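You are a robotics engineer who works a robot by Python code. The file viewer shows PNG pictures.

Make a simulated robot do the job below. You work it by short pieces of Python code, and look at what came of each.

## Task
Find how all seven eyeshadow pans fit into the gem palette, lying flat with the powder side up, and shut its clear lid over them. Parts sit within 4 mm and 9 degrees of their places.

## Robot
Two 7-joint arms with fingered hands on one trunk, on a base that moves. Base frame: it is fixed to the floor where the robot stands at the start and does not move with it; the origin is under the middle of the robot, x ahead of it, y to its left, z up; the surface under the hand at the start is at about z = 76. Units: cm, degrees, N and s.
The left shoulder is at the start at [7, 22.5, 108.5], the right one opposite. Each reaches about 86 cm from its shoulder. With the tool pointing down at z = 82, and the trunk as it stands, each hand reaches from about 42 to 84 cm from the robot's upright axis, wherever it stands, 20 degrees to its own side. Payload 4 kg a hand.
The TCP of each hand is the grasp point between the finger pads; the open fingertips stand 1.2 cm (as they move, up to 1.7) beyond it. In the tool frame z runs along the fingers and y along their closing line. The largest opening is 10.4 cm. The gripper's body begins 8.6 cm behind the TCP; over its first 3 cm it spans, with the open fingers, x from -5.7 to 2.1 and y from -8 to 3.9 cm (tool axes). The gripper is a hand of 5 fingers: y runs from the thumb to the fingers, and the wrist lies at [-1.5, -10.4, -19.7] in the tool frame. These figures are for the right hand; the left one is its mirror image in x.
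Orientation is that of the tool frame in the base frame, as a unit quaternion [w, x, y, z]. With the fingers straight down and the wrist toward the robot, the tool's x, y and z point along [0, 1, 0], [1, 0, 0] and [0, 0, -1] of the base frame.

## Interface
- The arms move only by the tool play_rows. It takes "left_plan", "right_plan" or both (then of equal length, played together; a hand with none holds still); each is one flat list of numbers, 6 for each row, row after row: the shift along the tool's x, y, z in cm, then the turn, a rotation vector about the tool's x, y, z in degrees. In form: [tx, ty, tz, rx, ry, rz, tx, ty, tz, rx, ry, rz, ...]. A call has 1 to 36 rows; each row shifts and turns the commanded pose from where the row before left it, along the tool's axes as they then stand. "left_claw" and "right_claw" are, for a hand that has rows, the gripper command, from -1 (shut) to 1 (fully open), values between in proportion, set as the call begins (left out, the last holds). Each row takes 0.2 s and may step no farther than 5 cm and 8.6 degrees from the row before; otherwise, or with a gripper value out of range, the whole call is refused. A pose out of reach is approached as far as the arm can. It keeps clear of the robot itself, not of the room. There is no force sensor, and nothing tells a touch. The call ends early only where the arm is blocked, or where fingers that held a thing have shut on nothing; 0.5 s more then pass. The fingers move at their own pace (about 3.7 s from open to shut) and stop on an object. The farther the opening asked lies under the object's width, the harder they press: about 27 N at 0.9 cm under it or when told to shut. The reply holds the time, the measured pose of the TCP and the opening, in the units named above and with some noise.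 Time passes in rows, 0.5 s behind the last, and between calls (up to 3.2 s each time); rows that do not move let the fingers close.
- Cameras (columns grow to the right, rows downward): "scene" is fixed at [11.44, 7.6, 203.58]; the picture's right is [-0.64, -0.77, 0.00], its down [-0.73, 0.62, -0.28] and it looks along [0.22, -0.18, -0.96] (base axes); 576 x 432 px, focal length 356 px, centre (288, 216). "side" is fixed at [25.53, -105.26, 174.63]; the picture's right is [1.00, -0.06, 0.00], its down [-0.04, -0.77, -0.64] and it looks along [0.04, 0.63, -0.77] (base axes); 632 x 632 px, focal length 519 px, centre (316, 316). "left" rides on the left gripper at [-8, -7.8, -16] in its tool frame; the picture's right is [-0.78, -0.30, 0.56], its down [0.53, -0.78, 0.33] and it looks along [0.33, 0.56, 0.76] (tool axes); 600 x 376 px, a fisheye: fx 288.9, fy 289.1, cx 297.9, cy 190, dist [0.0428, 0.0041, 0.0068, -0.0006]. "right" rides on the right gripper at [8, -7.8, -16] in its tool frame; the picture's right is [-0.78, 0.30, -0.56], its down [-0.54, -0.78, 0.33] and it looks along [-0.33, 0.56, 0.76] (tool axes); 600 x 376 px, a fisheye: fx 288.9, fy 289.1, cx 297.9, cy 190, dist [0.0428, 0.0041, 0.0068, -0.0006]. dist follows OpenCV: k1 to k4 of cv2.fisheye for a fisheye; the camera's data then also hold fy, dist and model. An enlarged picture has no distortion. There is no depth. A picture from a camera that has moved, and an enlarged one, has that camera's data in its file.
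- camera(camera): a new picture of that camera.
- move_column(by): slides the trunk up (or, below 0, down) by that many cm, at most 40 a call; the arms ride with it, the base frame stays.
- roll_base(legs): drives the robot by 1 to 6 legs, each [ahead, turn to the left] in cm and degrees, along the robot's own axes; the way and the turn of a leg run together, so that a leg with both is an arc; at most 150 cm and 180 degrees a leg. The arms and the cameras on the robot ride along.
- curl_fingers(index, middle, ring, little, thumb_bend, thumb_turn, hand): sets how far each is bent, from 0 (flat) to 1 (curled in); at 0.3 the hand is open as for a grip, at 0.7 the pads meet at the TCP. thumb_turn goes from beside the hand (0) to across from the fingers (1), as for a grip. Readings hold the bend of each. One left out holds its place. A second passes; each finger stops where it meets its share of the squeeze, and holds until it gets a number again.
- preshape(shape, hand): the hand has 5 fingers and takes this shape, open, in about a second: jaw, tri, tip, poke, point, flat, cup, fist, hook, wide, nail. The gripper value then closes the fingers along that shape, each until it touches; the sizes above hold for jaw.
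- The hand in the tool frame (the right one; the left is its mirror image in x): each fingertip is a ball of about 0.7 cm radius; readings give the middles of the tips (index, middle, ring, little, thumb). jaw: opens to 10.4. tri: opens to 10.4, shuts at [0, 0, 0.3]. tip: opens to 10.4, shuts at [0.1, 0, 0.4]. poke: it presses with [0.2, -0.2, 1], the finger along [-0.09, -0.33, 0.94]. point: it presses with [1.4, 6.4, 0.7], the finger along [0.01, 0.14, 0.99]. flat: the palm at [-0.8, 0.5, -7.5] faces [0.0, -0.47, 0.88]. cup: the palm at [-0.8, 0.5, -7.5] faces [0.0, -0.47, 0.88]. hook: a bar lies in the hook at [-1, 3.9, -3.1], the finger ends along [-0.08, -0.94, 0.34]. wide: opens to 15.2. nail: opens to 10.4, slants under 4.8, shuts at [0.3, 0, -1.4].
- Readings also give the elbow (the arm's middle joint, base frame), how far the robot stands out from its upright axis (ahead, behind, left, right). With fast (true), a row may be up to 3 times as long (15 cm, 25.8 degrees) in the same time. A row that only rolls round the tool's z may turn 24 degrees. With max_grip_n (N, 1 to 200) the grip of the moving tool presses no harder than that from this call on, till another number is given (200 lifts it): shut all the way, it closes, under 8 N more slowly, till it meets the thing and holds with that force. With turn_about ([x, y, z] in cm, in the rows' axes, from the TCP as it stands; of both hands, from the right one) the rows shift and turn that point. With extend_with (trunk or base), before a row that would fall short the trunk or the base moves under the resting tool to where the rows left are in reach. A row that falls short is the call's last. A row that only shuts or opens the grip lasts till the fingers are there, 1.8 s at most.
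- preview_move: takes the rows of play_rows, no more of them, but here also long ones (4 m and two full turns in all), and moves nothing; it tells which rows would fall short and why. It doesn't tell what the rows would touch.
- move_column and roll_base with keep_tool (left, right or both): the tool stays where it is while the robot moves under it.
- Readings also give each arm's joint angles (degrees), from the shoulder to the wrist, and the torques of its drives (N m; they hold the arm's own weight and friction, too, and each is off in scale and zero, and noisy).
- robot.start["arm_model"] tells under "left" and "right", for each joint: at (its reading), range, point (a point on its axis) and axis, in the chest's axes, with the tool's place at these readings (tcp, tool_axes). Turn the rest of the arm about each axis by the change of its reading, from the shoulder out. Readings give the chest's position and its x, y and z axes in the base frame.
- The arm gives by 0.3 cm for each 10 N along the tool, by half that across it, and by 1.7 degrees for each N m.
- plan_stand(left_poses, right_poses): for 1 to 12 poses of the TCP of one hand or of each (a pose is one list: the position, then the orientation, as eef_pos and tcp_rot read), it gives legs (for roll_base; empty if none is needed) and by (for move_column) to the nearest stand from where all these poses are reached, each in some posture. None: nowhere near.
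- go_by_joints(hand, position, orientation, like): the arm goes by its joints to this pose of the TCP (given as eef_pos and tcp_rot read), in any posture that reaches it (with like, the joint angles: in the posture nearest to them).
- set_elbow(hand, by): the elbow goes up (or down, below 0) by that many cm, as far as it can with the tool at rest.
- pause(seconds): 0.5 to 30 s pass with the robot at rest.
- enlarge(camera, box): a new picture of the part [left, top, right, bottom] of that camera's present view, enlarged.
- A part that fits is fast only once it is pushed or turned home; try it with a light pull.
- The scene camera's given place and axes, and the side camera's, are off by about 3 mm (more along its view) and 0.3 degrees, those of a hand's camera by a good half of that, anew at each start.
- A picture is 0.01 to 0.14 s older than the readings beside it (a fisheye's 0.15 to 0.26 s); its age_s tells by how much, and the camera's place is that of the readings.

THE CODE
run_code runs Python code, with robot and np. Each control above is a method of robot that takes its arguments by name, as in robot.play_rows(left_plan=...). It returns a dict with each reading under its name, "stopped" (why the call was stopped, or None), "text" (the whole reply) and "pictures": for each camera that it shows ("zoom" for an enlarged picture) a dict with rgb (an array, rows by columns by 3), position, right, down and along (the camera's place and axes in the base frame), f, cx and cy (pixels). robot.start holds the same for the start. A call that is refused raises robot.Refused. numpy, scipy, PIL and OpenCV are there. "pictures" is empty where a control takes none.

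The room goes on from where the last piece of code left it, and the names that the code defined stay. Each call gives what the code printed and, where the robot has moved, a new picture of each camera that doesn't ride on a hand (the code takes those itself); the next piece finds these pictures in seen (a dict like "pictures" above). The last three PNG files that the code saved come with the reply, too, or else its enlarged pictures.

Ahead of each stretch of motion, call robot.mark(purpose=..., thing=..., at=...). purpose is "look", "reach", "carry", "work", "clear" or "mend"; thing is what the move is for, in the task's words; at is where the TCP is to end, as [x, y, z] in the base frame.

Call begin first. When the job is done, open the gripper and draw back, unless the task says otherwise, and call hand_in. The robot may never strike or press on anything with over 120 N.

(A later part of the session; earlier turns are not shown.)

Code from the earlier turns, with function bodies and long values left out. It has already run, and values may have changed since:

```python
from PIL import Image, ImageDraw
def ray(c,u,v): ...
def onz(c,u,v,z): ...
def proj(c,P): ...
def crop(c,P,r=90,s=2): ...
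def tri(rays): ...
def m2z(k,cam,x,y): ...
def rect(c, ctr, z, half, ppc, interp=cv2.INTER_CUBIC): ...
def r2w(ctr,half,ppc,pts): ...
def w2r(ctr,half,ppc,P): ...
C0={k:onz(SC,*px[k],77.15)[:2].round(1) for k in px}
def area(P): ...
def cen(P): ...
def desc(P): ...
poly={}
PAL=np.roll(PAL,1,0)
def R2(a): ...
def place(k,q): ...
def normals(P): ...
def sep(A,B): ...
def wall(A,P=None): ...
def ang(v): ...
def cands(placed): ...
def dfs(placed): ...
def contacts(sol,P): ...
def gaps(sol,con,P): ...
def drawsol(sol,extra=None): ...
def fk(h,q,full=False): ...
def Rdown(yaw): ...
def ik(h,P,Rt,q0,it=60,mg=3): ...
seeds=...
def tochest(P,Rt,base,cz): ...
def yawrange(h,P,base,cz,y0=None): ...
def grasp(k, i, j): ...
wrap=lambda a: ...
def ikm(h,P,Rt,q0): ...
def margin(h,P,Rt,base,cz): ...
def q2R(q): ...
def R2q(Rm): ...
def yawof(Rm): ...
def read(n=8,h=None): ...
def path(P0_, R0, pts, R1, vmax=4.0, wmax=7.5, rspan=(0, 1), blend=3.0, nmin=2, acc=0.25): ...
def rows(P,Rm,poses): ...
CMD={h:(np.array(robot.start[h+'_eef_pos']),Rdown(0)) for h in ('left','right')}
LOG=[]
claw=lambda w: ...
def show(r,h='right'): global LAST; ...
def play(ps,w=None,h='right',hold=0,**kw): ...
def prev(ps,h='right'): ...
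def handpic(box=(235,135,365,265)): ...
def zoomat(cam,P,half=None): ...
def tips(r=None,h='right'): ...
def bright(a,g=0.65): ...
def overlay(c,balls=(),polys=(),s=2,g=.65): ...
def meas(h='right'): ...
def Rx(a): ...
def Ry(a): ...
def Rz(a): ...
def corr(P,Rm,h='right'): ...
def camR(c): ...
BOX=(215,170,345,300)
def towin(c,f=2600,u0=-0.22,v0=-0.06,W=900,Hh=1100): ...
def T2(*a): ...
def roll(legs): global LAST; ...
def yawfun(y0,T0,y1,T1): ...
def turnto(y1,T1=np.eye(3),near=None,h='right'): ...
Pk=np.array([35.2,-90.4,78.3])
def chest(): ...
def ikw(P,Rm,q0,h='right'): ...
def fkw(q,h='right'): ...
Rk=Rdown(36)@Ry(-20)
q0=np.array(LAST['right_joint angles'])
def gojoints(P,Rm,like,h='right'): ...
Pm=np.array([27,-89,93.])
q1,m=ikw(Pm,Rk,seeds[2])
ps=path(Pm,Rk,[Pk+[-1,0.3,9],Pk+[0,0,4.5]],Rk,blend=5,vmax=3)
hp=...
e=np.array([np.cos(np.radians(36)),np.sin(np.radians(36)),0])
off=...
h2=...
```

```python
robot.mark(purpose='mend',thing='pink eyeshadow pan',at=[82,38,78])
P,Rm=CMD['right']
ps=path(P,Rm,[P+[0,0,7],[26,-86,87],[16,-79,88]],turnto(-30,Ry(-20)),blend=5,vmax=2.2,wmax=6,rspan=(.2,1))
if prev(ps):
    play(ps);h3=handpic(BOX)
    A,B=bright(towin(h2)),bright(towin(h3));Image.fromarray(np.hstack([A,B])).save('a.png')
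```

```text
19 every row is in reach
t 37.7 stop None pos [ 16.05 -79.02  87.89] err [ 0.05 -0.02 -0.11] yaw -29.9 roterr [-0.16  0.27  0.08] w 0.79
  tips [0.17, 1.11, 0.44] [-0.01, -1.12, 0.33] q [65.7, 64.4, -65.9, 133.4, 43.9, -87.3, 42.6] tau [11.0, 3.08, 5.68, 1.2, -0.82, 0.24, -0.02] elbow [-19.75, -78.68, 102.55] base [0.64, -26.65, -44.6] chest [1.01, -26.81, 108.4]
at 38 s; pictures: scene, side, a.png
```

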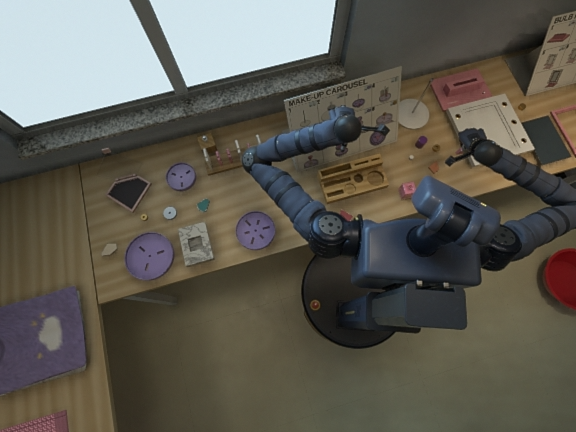

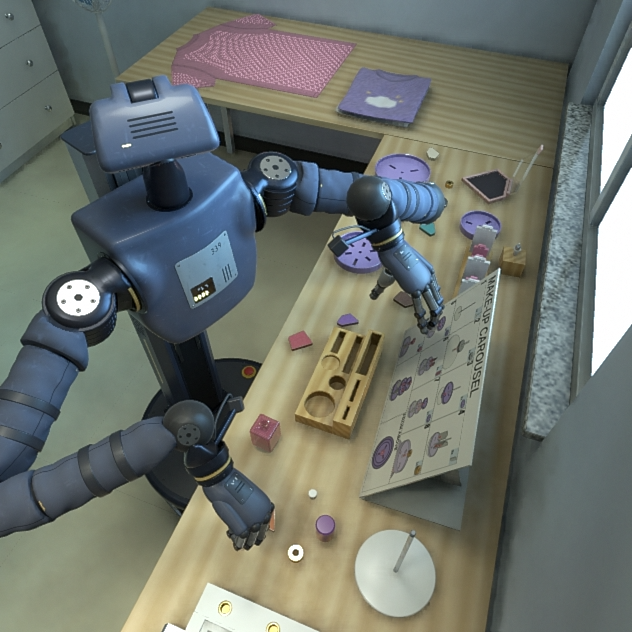

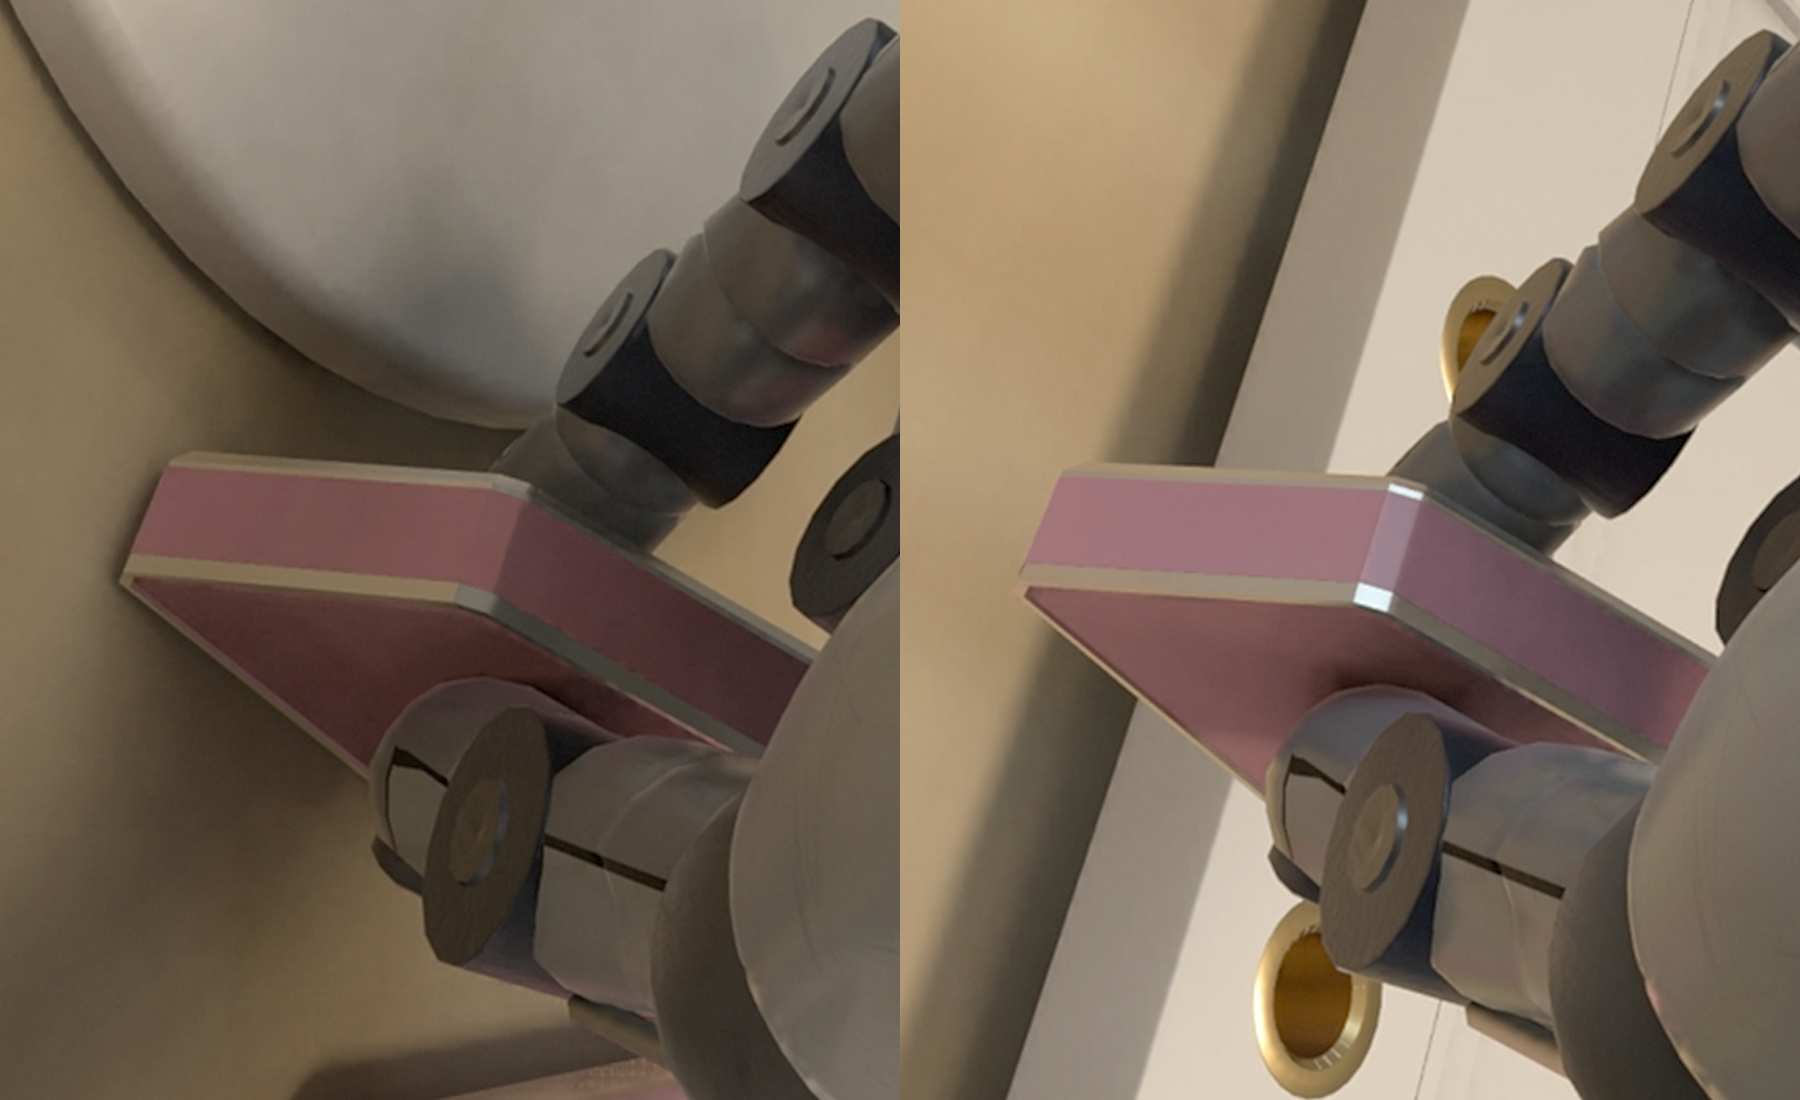

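```python
print(LAST['right_bend'])
r=roll([[-11,0],[0,103],[30,0],[17,-15]])
h4=handpic(BOX)
A,B=bright(towin(h3)),bright(towin(h4));Image.fromarray(np.hstack([A,B])).save('a.png')
c=robot.camera(camera='right')['pictures']['right'];overlay(c).save('b.png')
```

```text
[0.65, 0.96, 0.98, 0.99, 0.66, 1.0]
t 46.6 stop None pos [71.37 34.33 87.97] err [0. 0. 0.] yaw 59.3 roterr [0. 0. 0.] w 0.86
  tips [0.17, 1.11, 0.44] [-0.01, -1.12, 0.33] q [65.6, 64.6, -65.6, 133.3, 44.2, -86.9, 42.6] tau [10.86, 2.63, 5.51, 1.13, -0.96, 0.29, 0.01] elbow [70.71, -1.44, 102.87] base [18.98, 19.97, 44.3] chest [18.9, 20.21, 108.44]
at 47 s; pictures: scene, side, a.png, b.png
```

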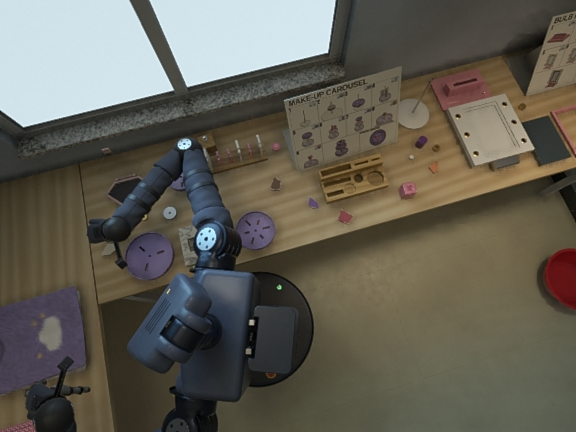

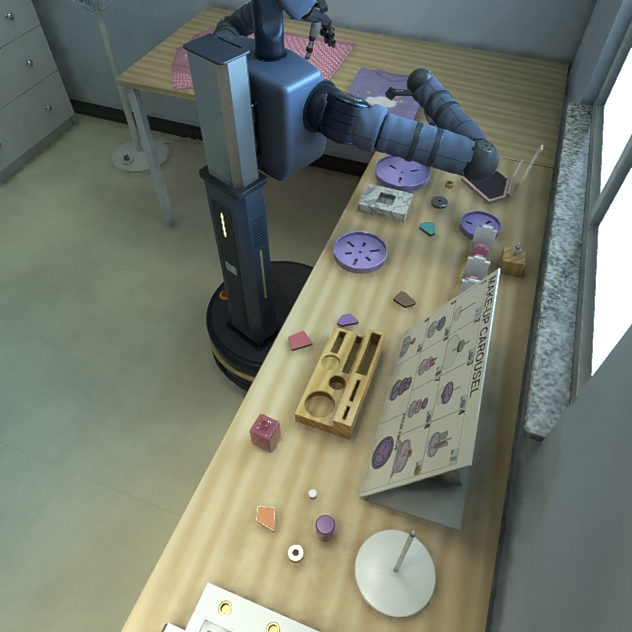

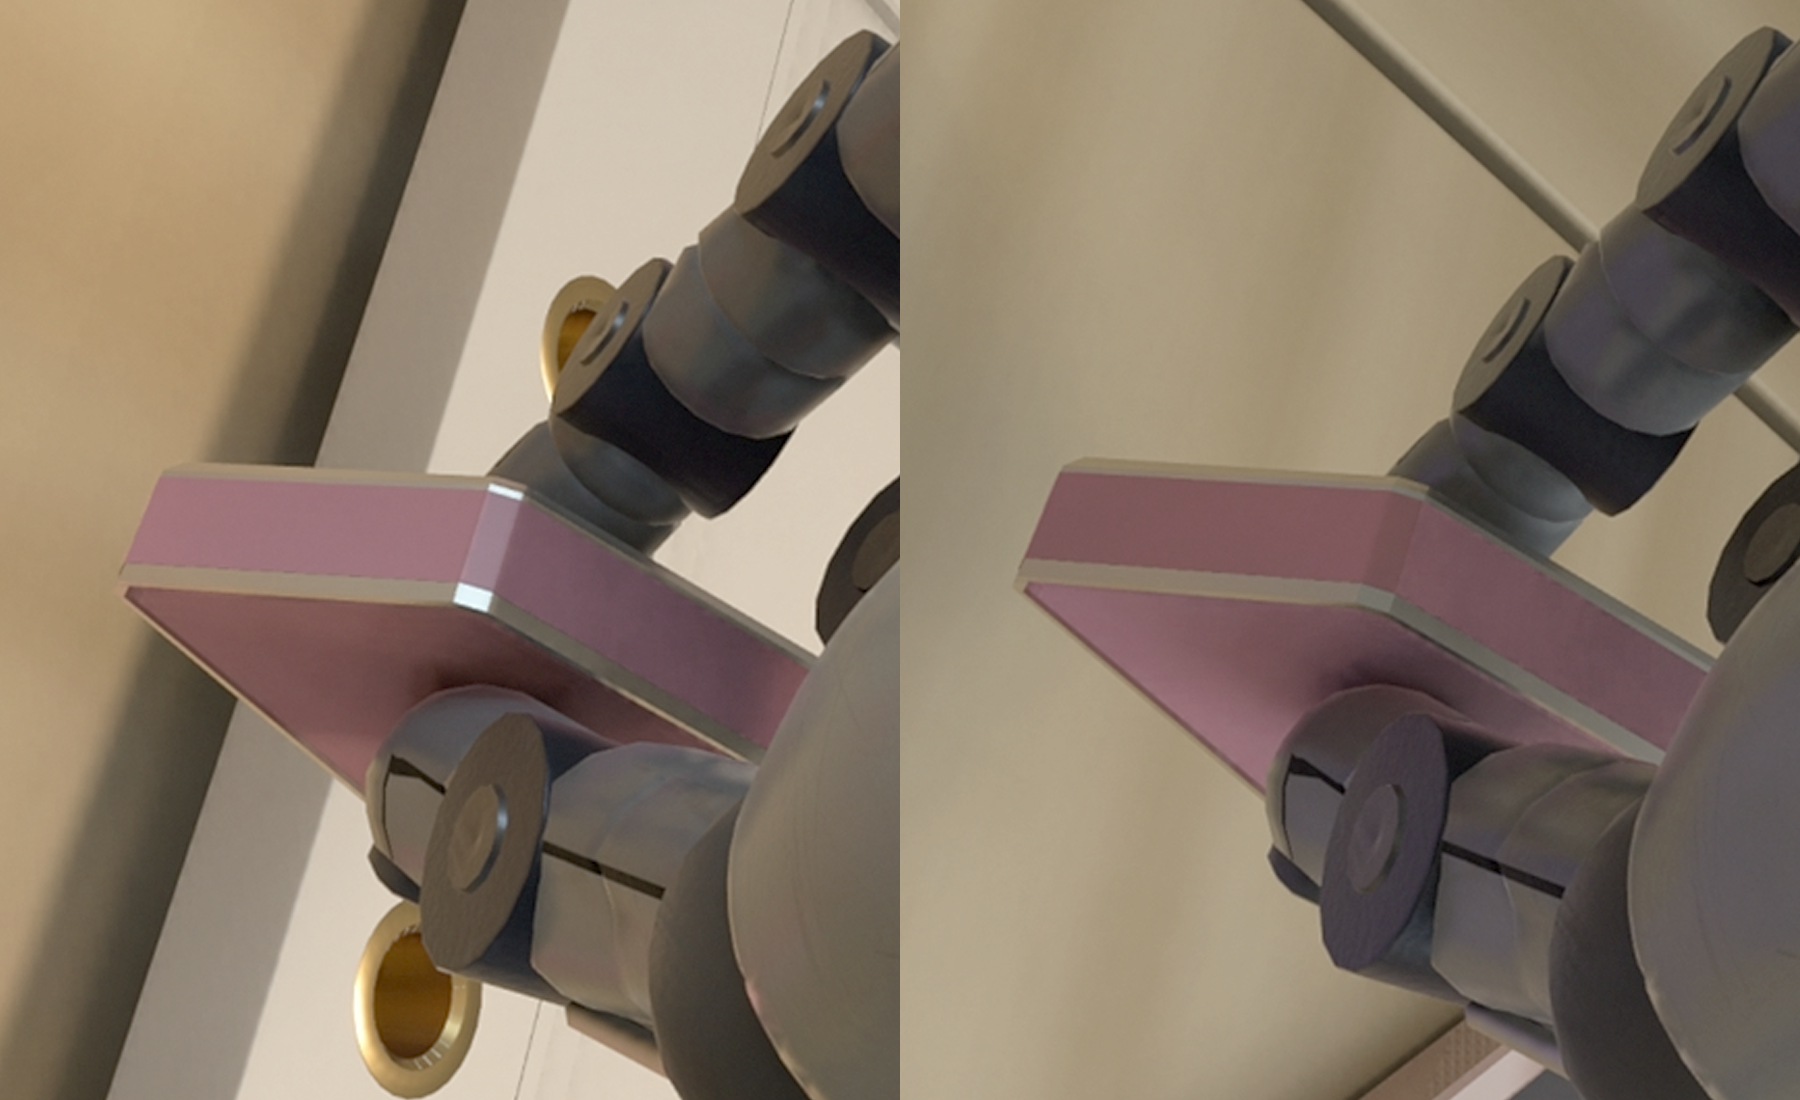

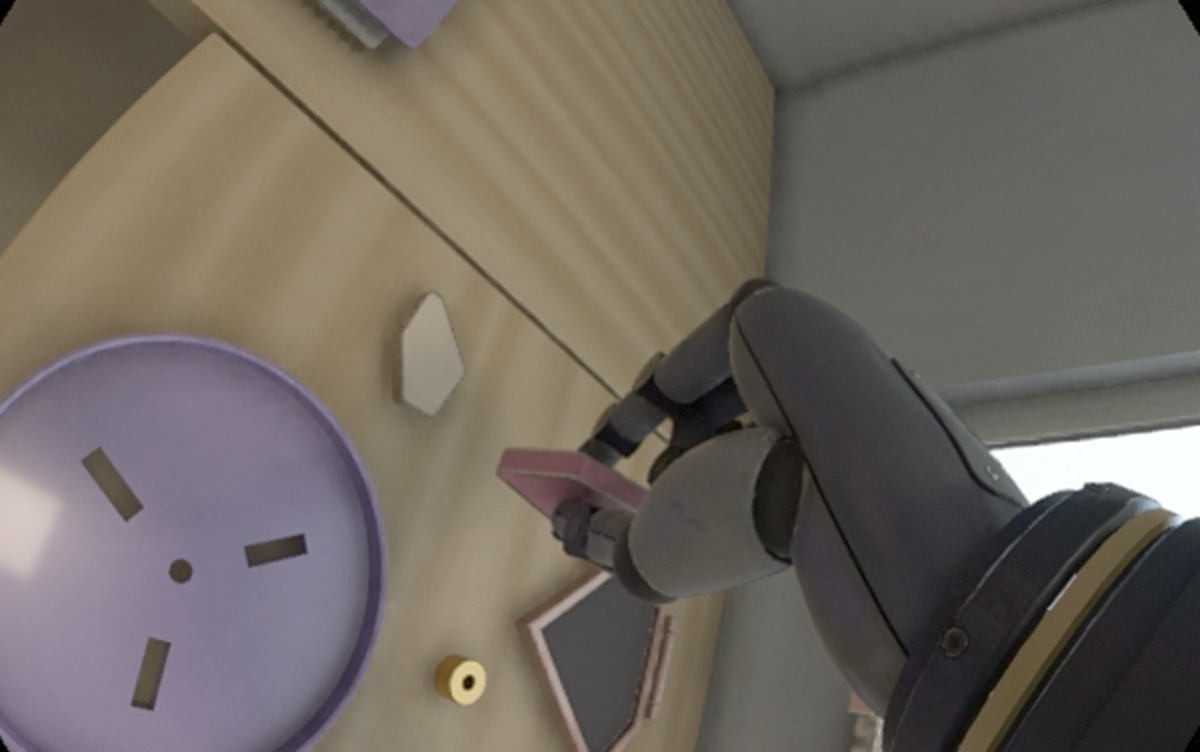

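```python
hb=handpic((170,130,265,225));hpal=handpic((245,260,365,376))
overlay(hb,(),[(poly['beige'],77.05)]).save('a.png');overlay(hpal,(),[(PAL,77.68)]).save('b.png')
Image.fromarray(bright(rect(hb,C0['beige'],77.05,4,120))).save('c.png')
```

```text
at 47 s; pictures: a.png, b.png, c.png
```

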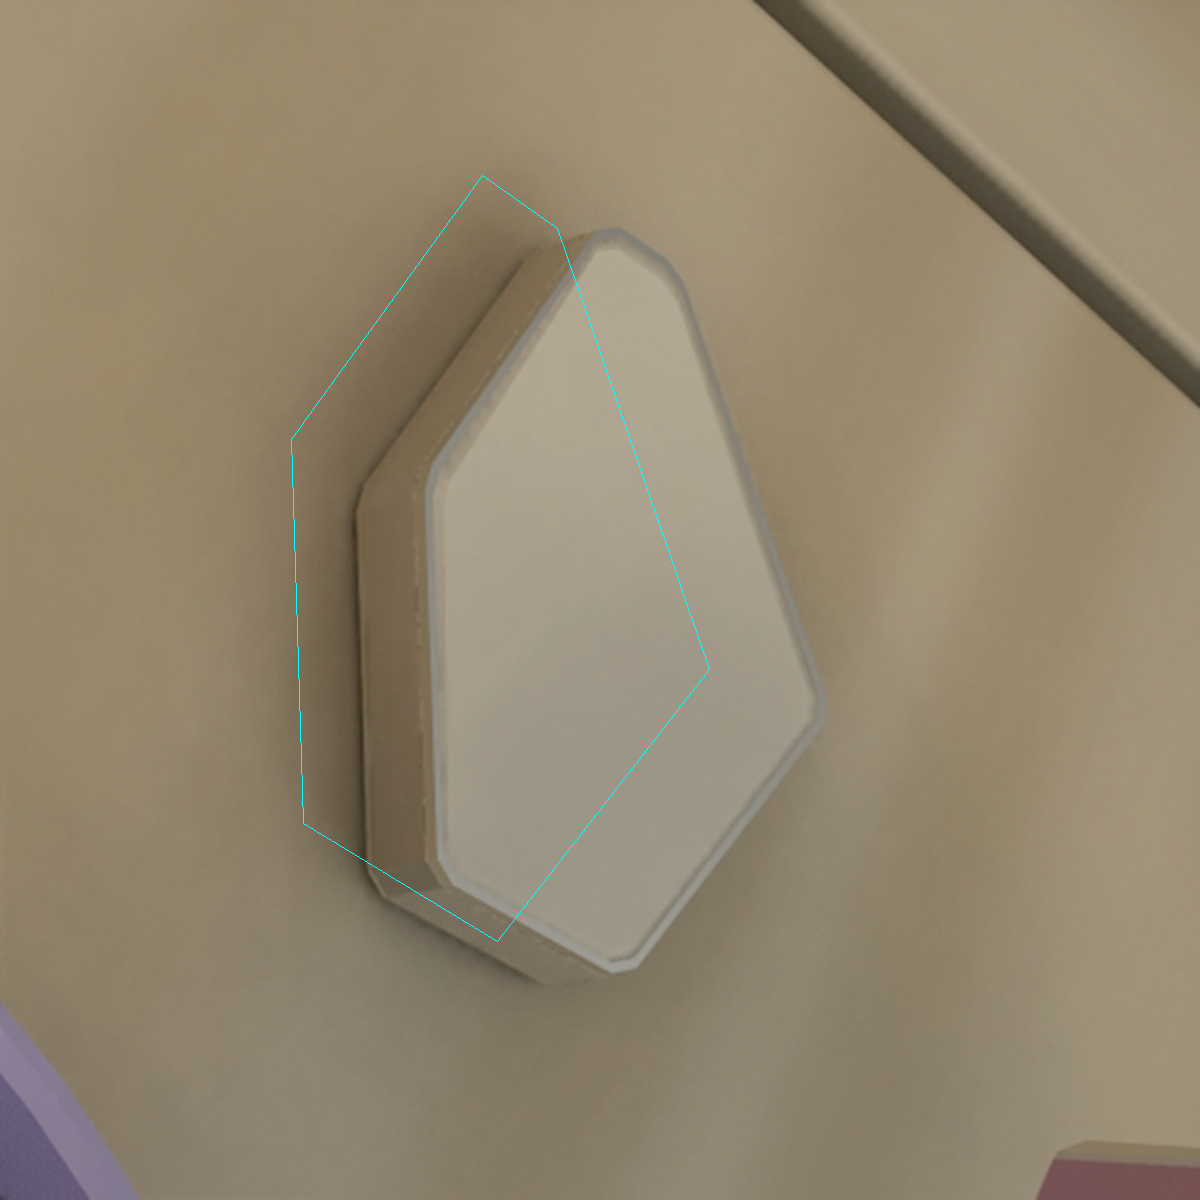

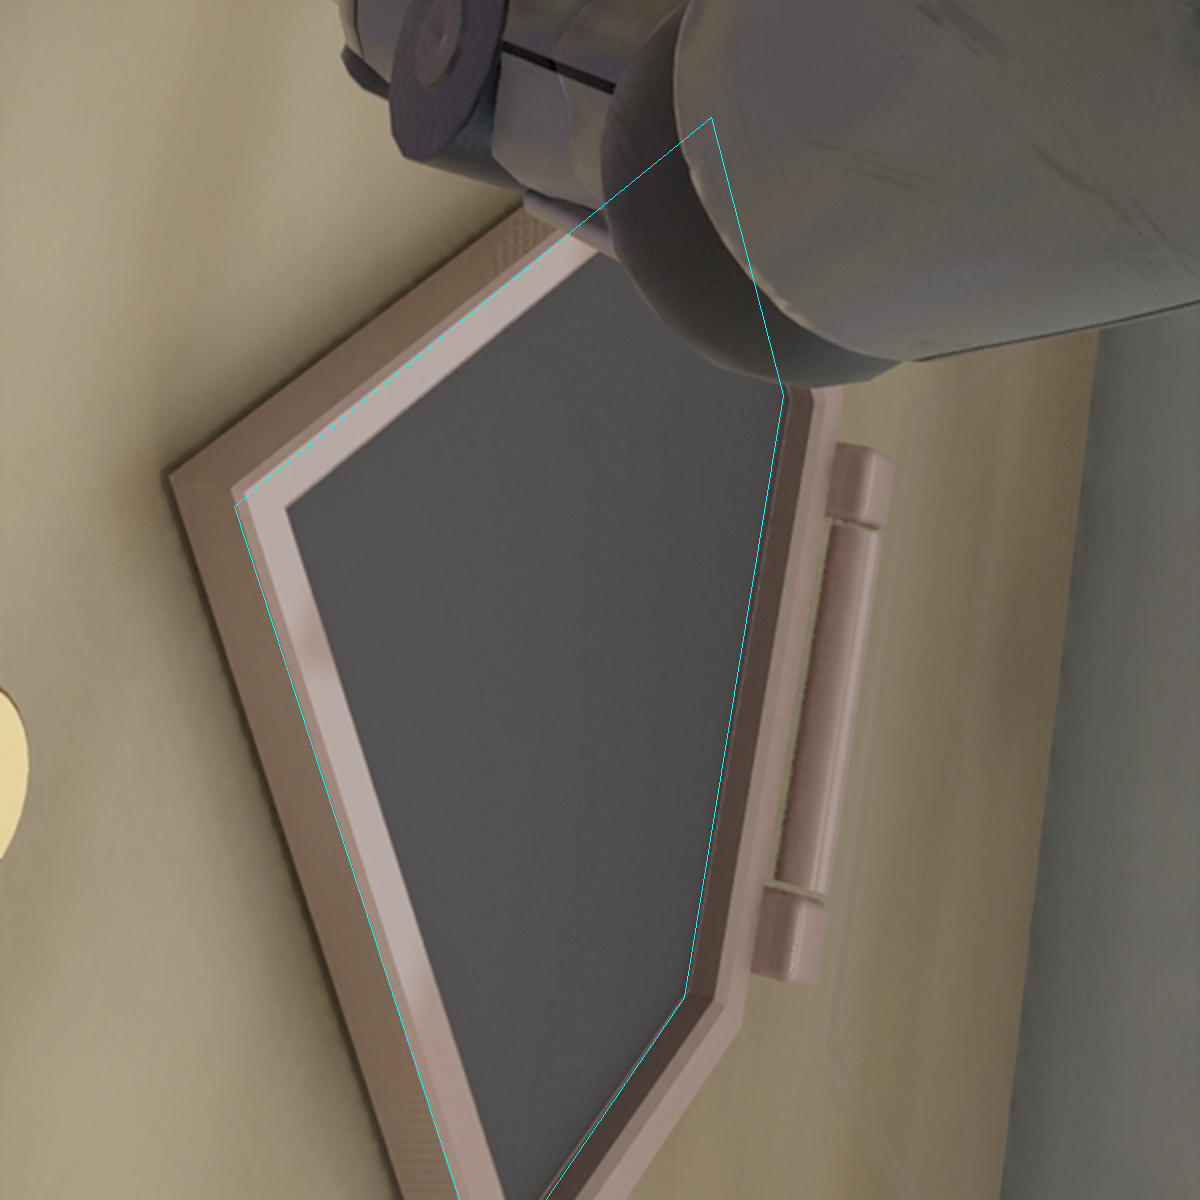

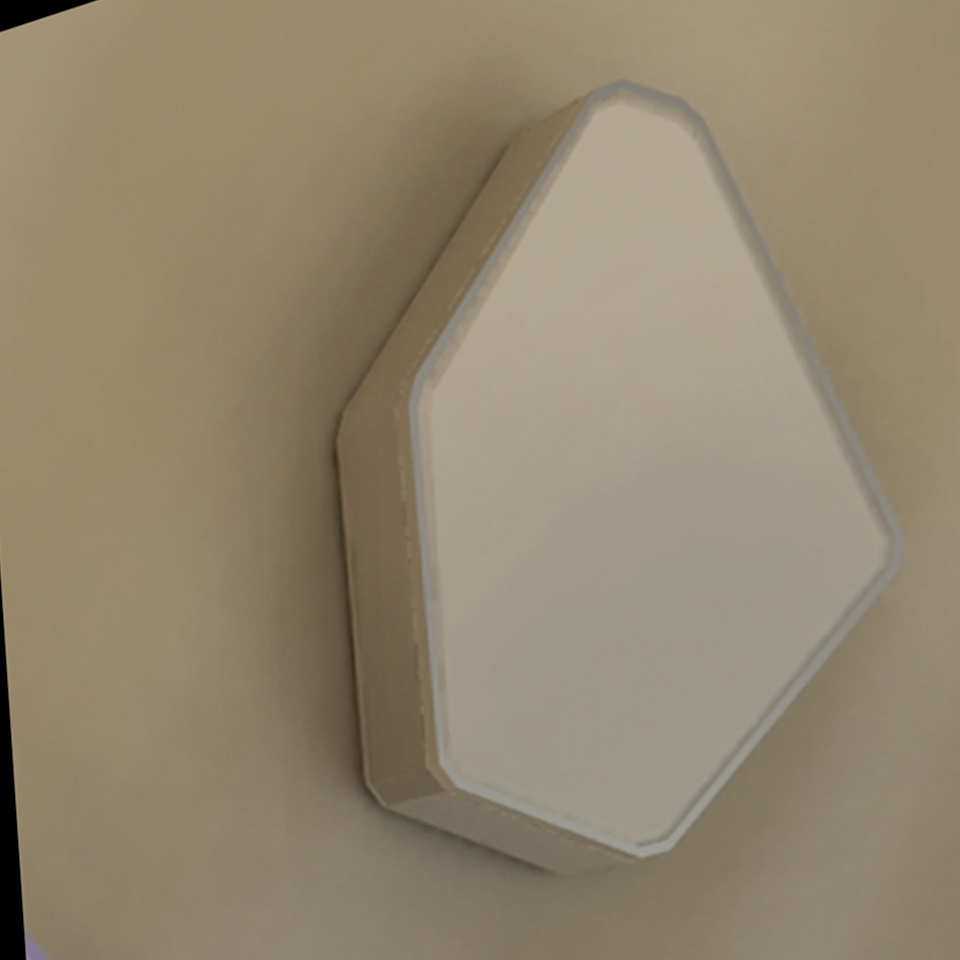

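```python
robot.mark(purpose='mend',thing='pink eyeshadow pan',at=[81,37,78.6])
P,Rm=CMD['right']
Pl=np.array([81,37,78.62])
ps=path(P,Rm,[Pl+[-1,0,5],Pl],turnto(-5,Rx(25)@Ry(-20)),blend=4,vmax=1.5,wmax=6,rspan=(0,.8))
if prev(ps):
    play(ps);h5=handpic((190,150,350,310));sp=zoomat('side',Pl);cp=zoomat('scene',Pl)
    overlay(h5,tips()).save('a.png');overlay(sp,tips(),s=1.5).save('b.png');overlay(cp,tips(),s=1.5).save('c.png')
```

```text
18 every row is in reach
t 50.7 stop None pos [81.11 37.1  78.68] err [0.11 0.1  0.06] yaw -4.7 roterr [0.17 0.14 0.21] w 0.79
  tips [0.17, 1.11, 0.44] [-0.01, -1.12, 0.33] q [70.4, 39.9, -71.6, 75.2, 58.5, -105.1, 69.3] tau [17.04, 1.99, 5.32, 2.0, -0.5, -0.22, 0.01] elbow [71.39, 12.94, 100.12] base [18.98, 19.96, 44.3] chest [18.92, 20.21, 108.39]
at 51 s; pictures: scene, side, a.png, b.png, c.png
```

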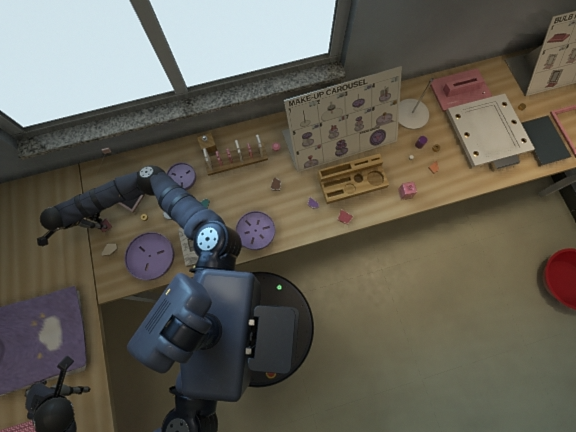

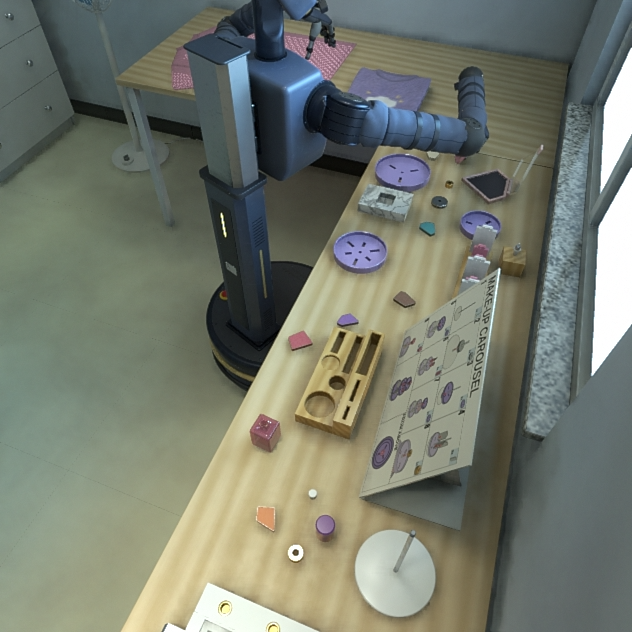

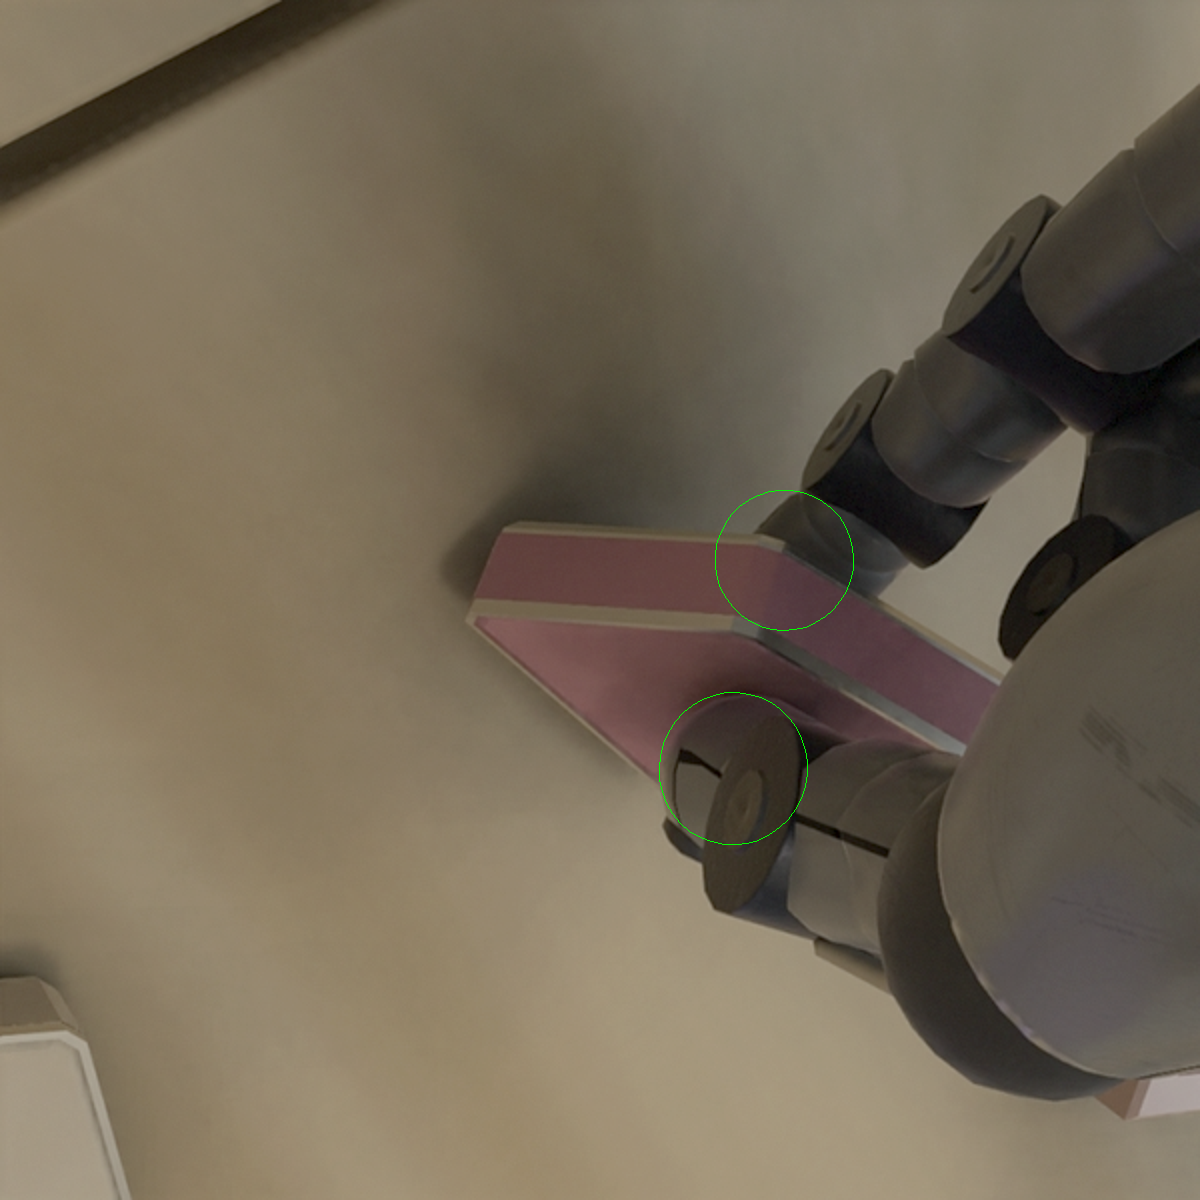

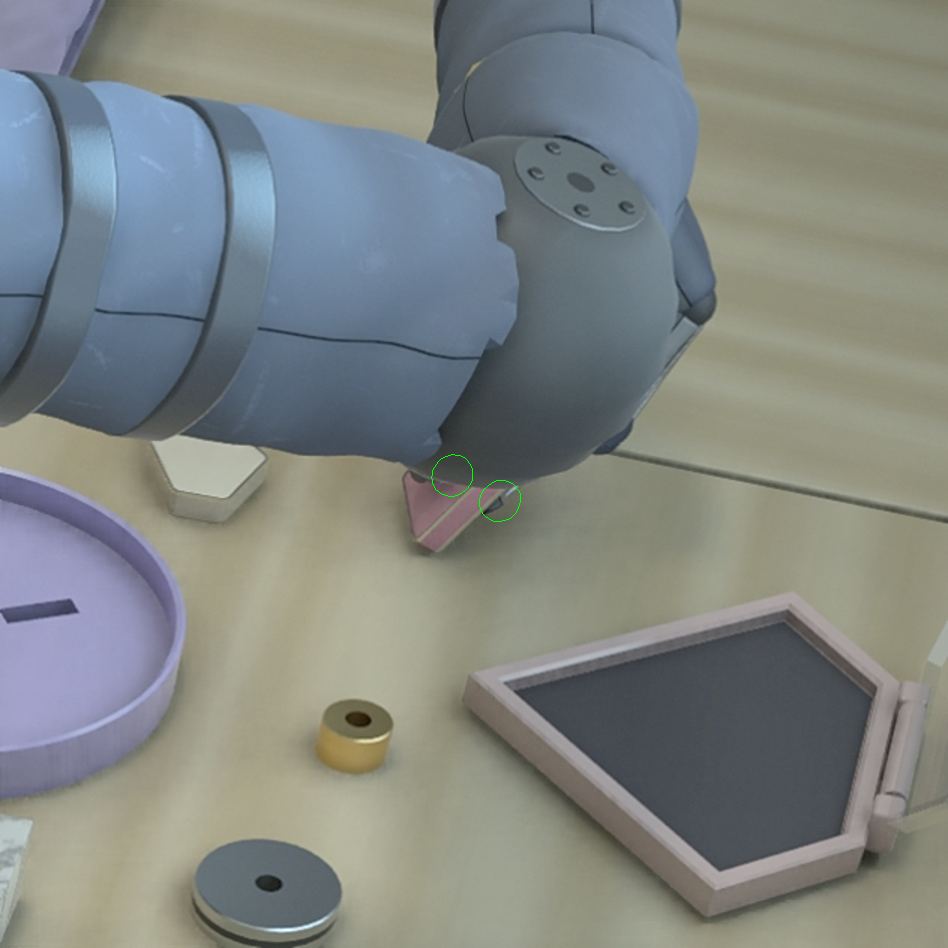

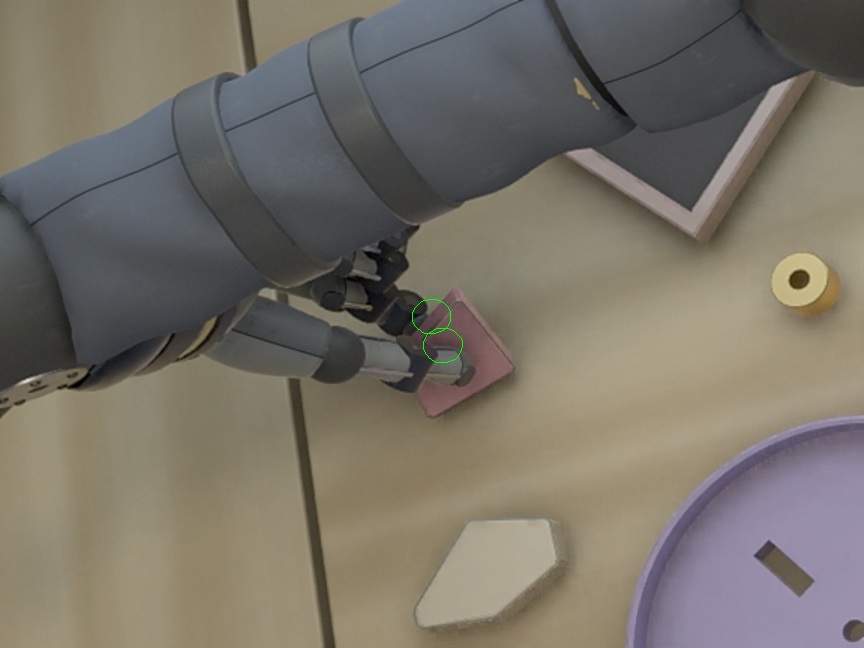

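```python
P,Rm=CMD['right'];u=np.array([np.cos(np.radians(-5)),np.sin(np.radians(-5)),0])
ps=[(P+u*1.4*(i/10)**1.5+[0,0,0.6*i/10],Rm) for i in range(1,11)]
P2=ps[-1][0]
Ph=np.array([82.0,37.1,80.5])
ps+=path(P2,Rm,[P2+[.3,0,2.5],Ph+[0,0,.8],Ph],turnto(76,np.eye(3)),vmax=1,rspan=(.3,1),wmax=8,acc=.15)
if prev(ps):
    play(ps,w=6.0);h6=handpic((180,165,340,325));sp=zoomat('side',Pl);cp=zoomat('scene',Pl)
    overlay(h6,tips()).save('a.png');overlay(sp,tips(),s=1.5).save('b.png');overlay(cp,tips(),s=1.5).save('c.png')
```

```text
24 every row is in reach
t 57.1 stop None pos [82.02 37.17 80.49] err [ 0.02  0.07 -0.01] yaw 76.2 roterr [0.   0.   0.22] w 6.12
  tips [-0.01, 3.65, 0.46] [0.02, -3.81, 0.31] q [60.3, 65.6, -65.7, 96.2, 80.6, -51.1, -4.6] tau [12.46, 4.96, 6.96, 1.53, 0.02, 0.86, -0.02] elbow [69.94, -2.29, 101.65] base [18.98, 19.96, 44.3] chest [18.92, 20.21, 108.48]
at 57 s; pictures: scene, side, a.png, b.png, c.png
```

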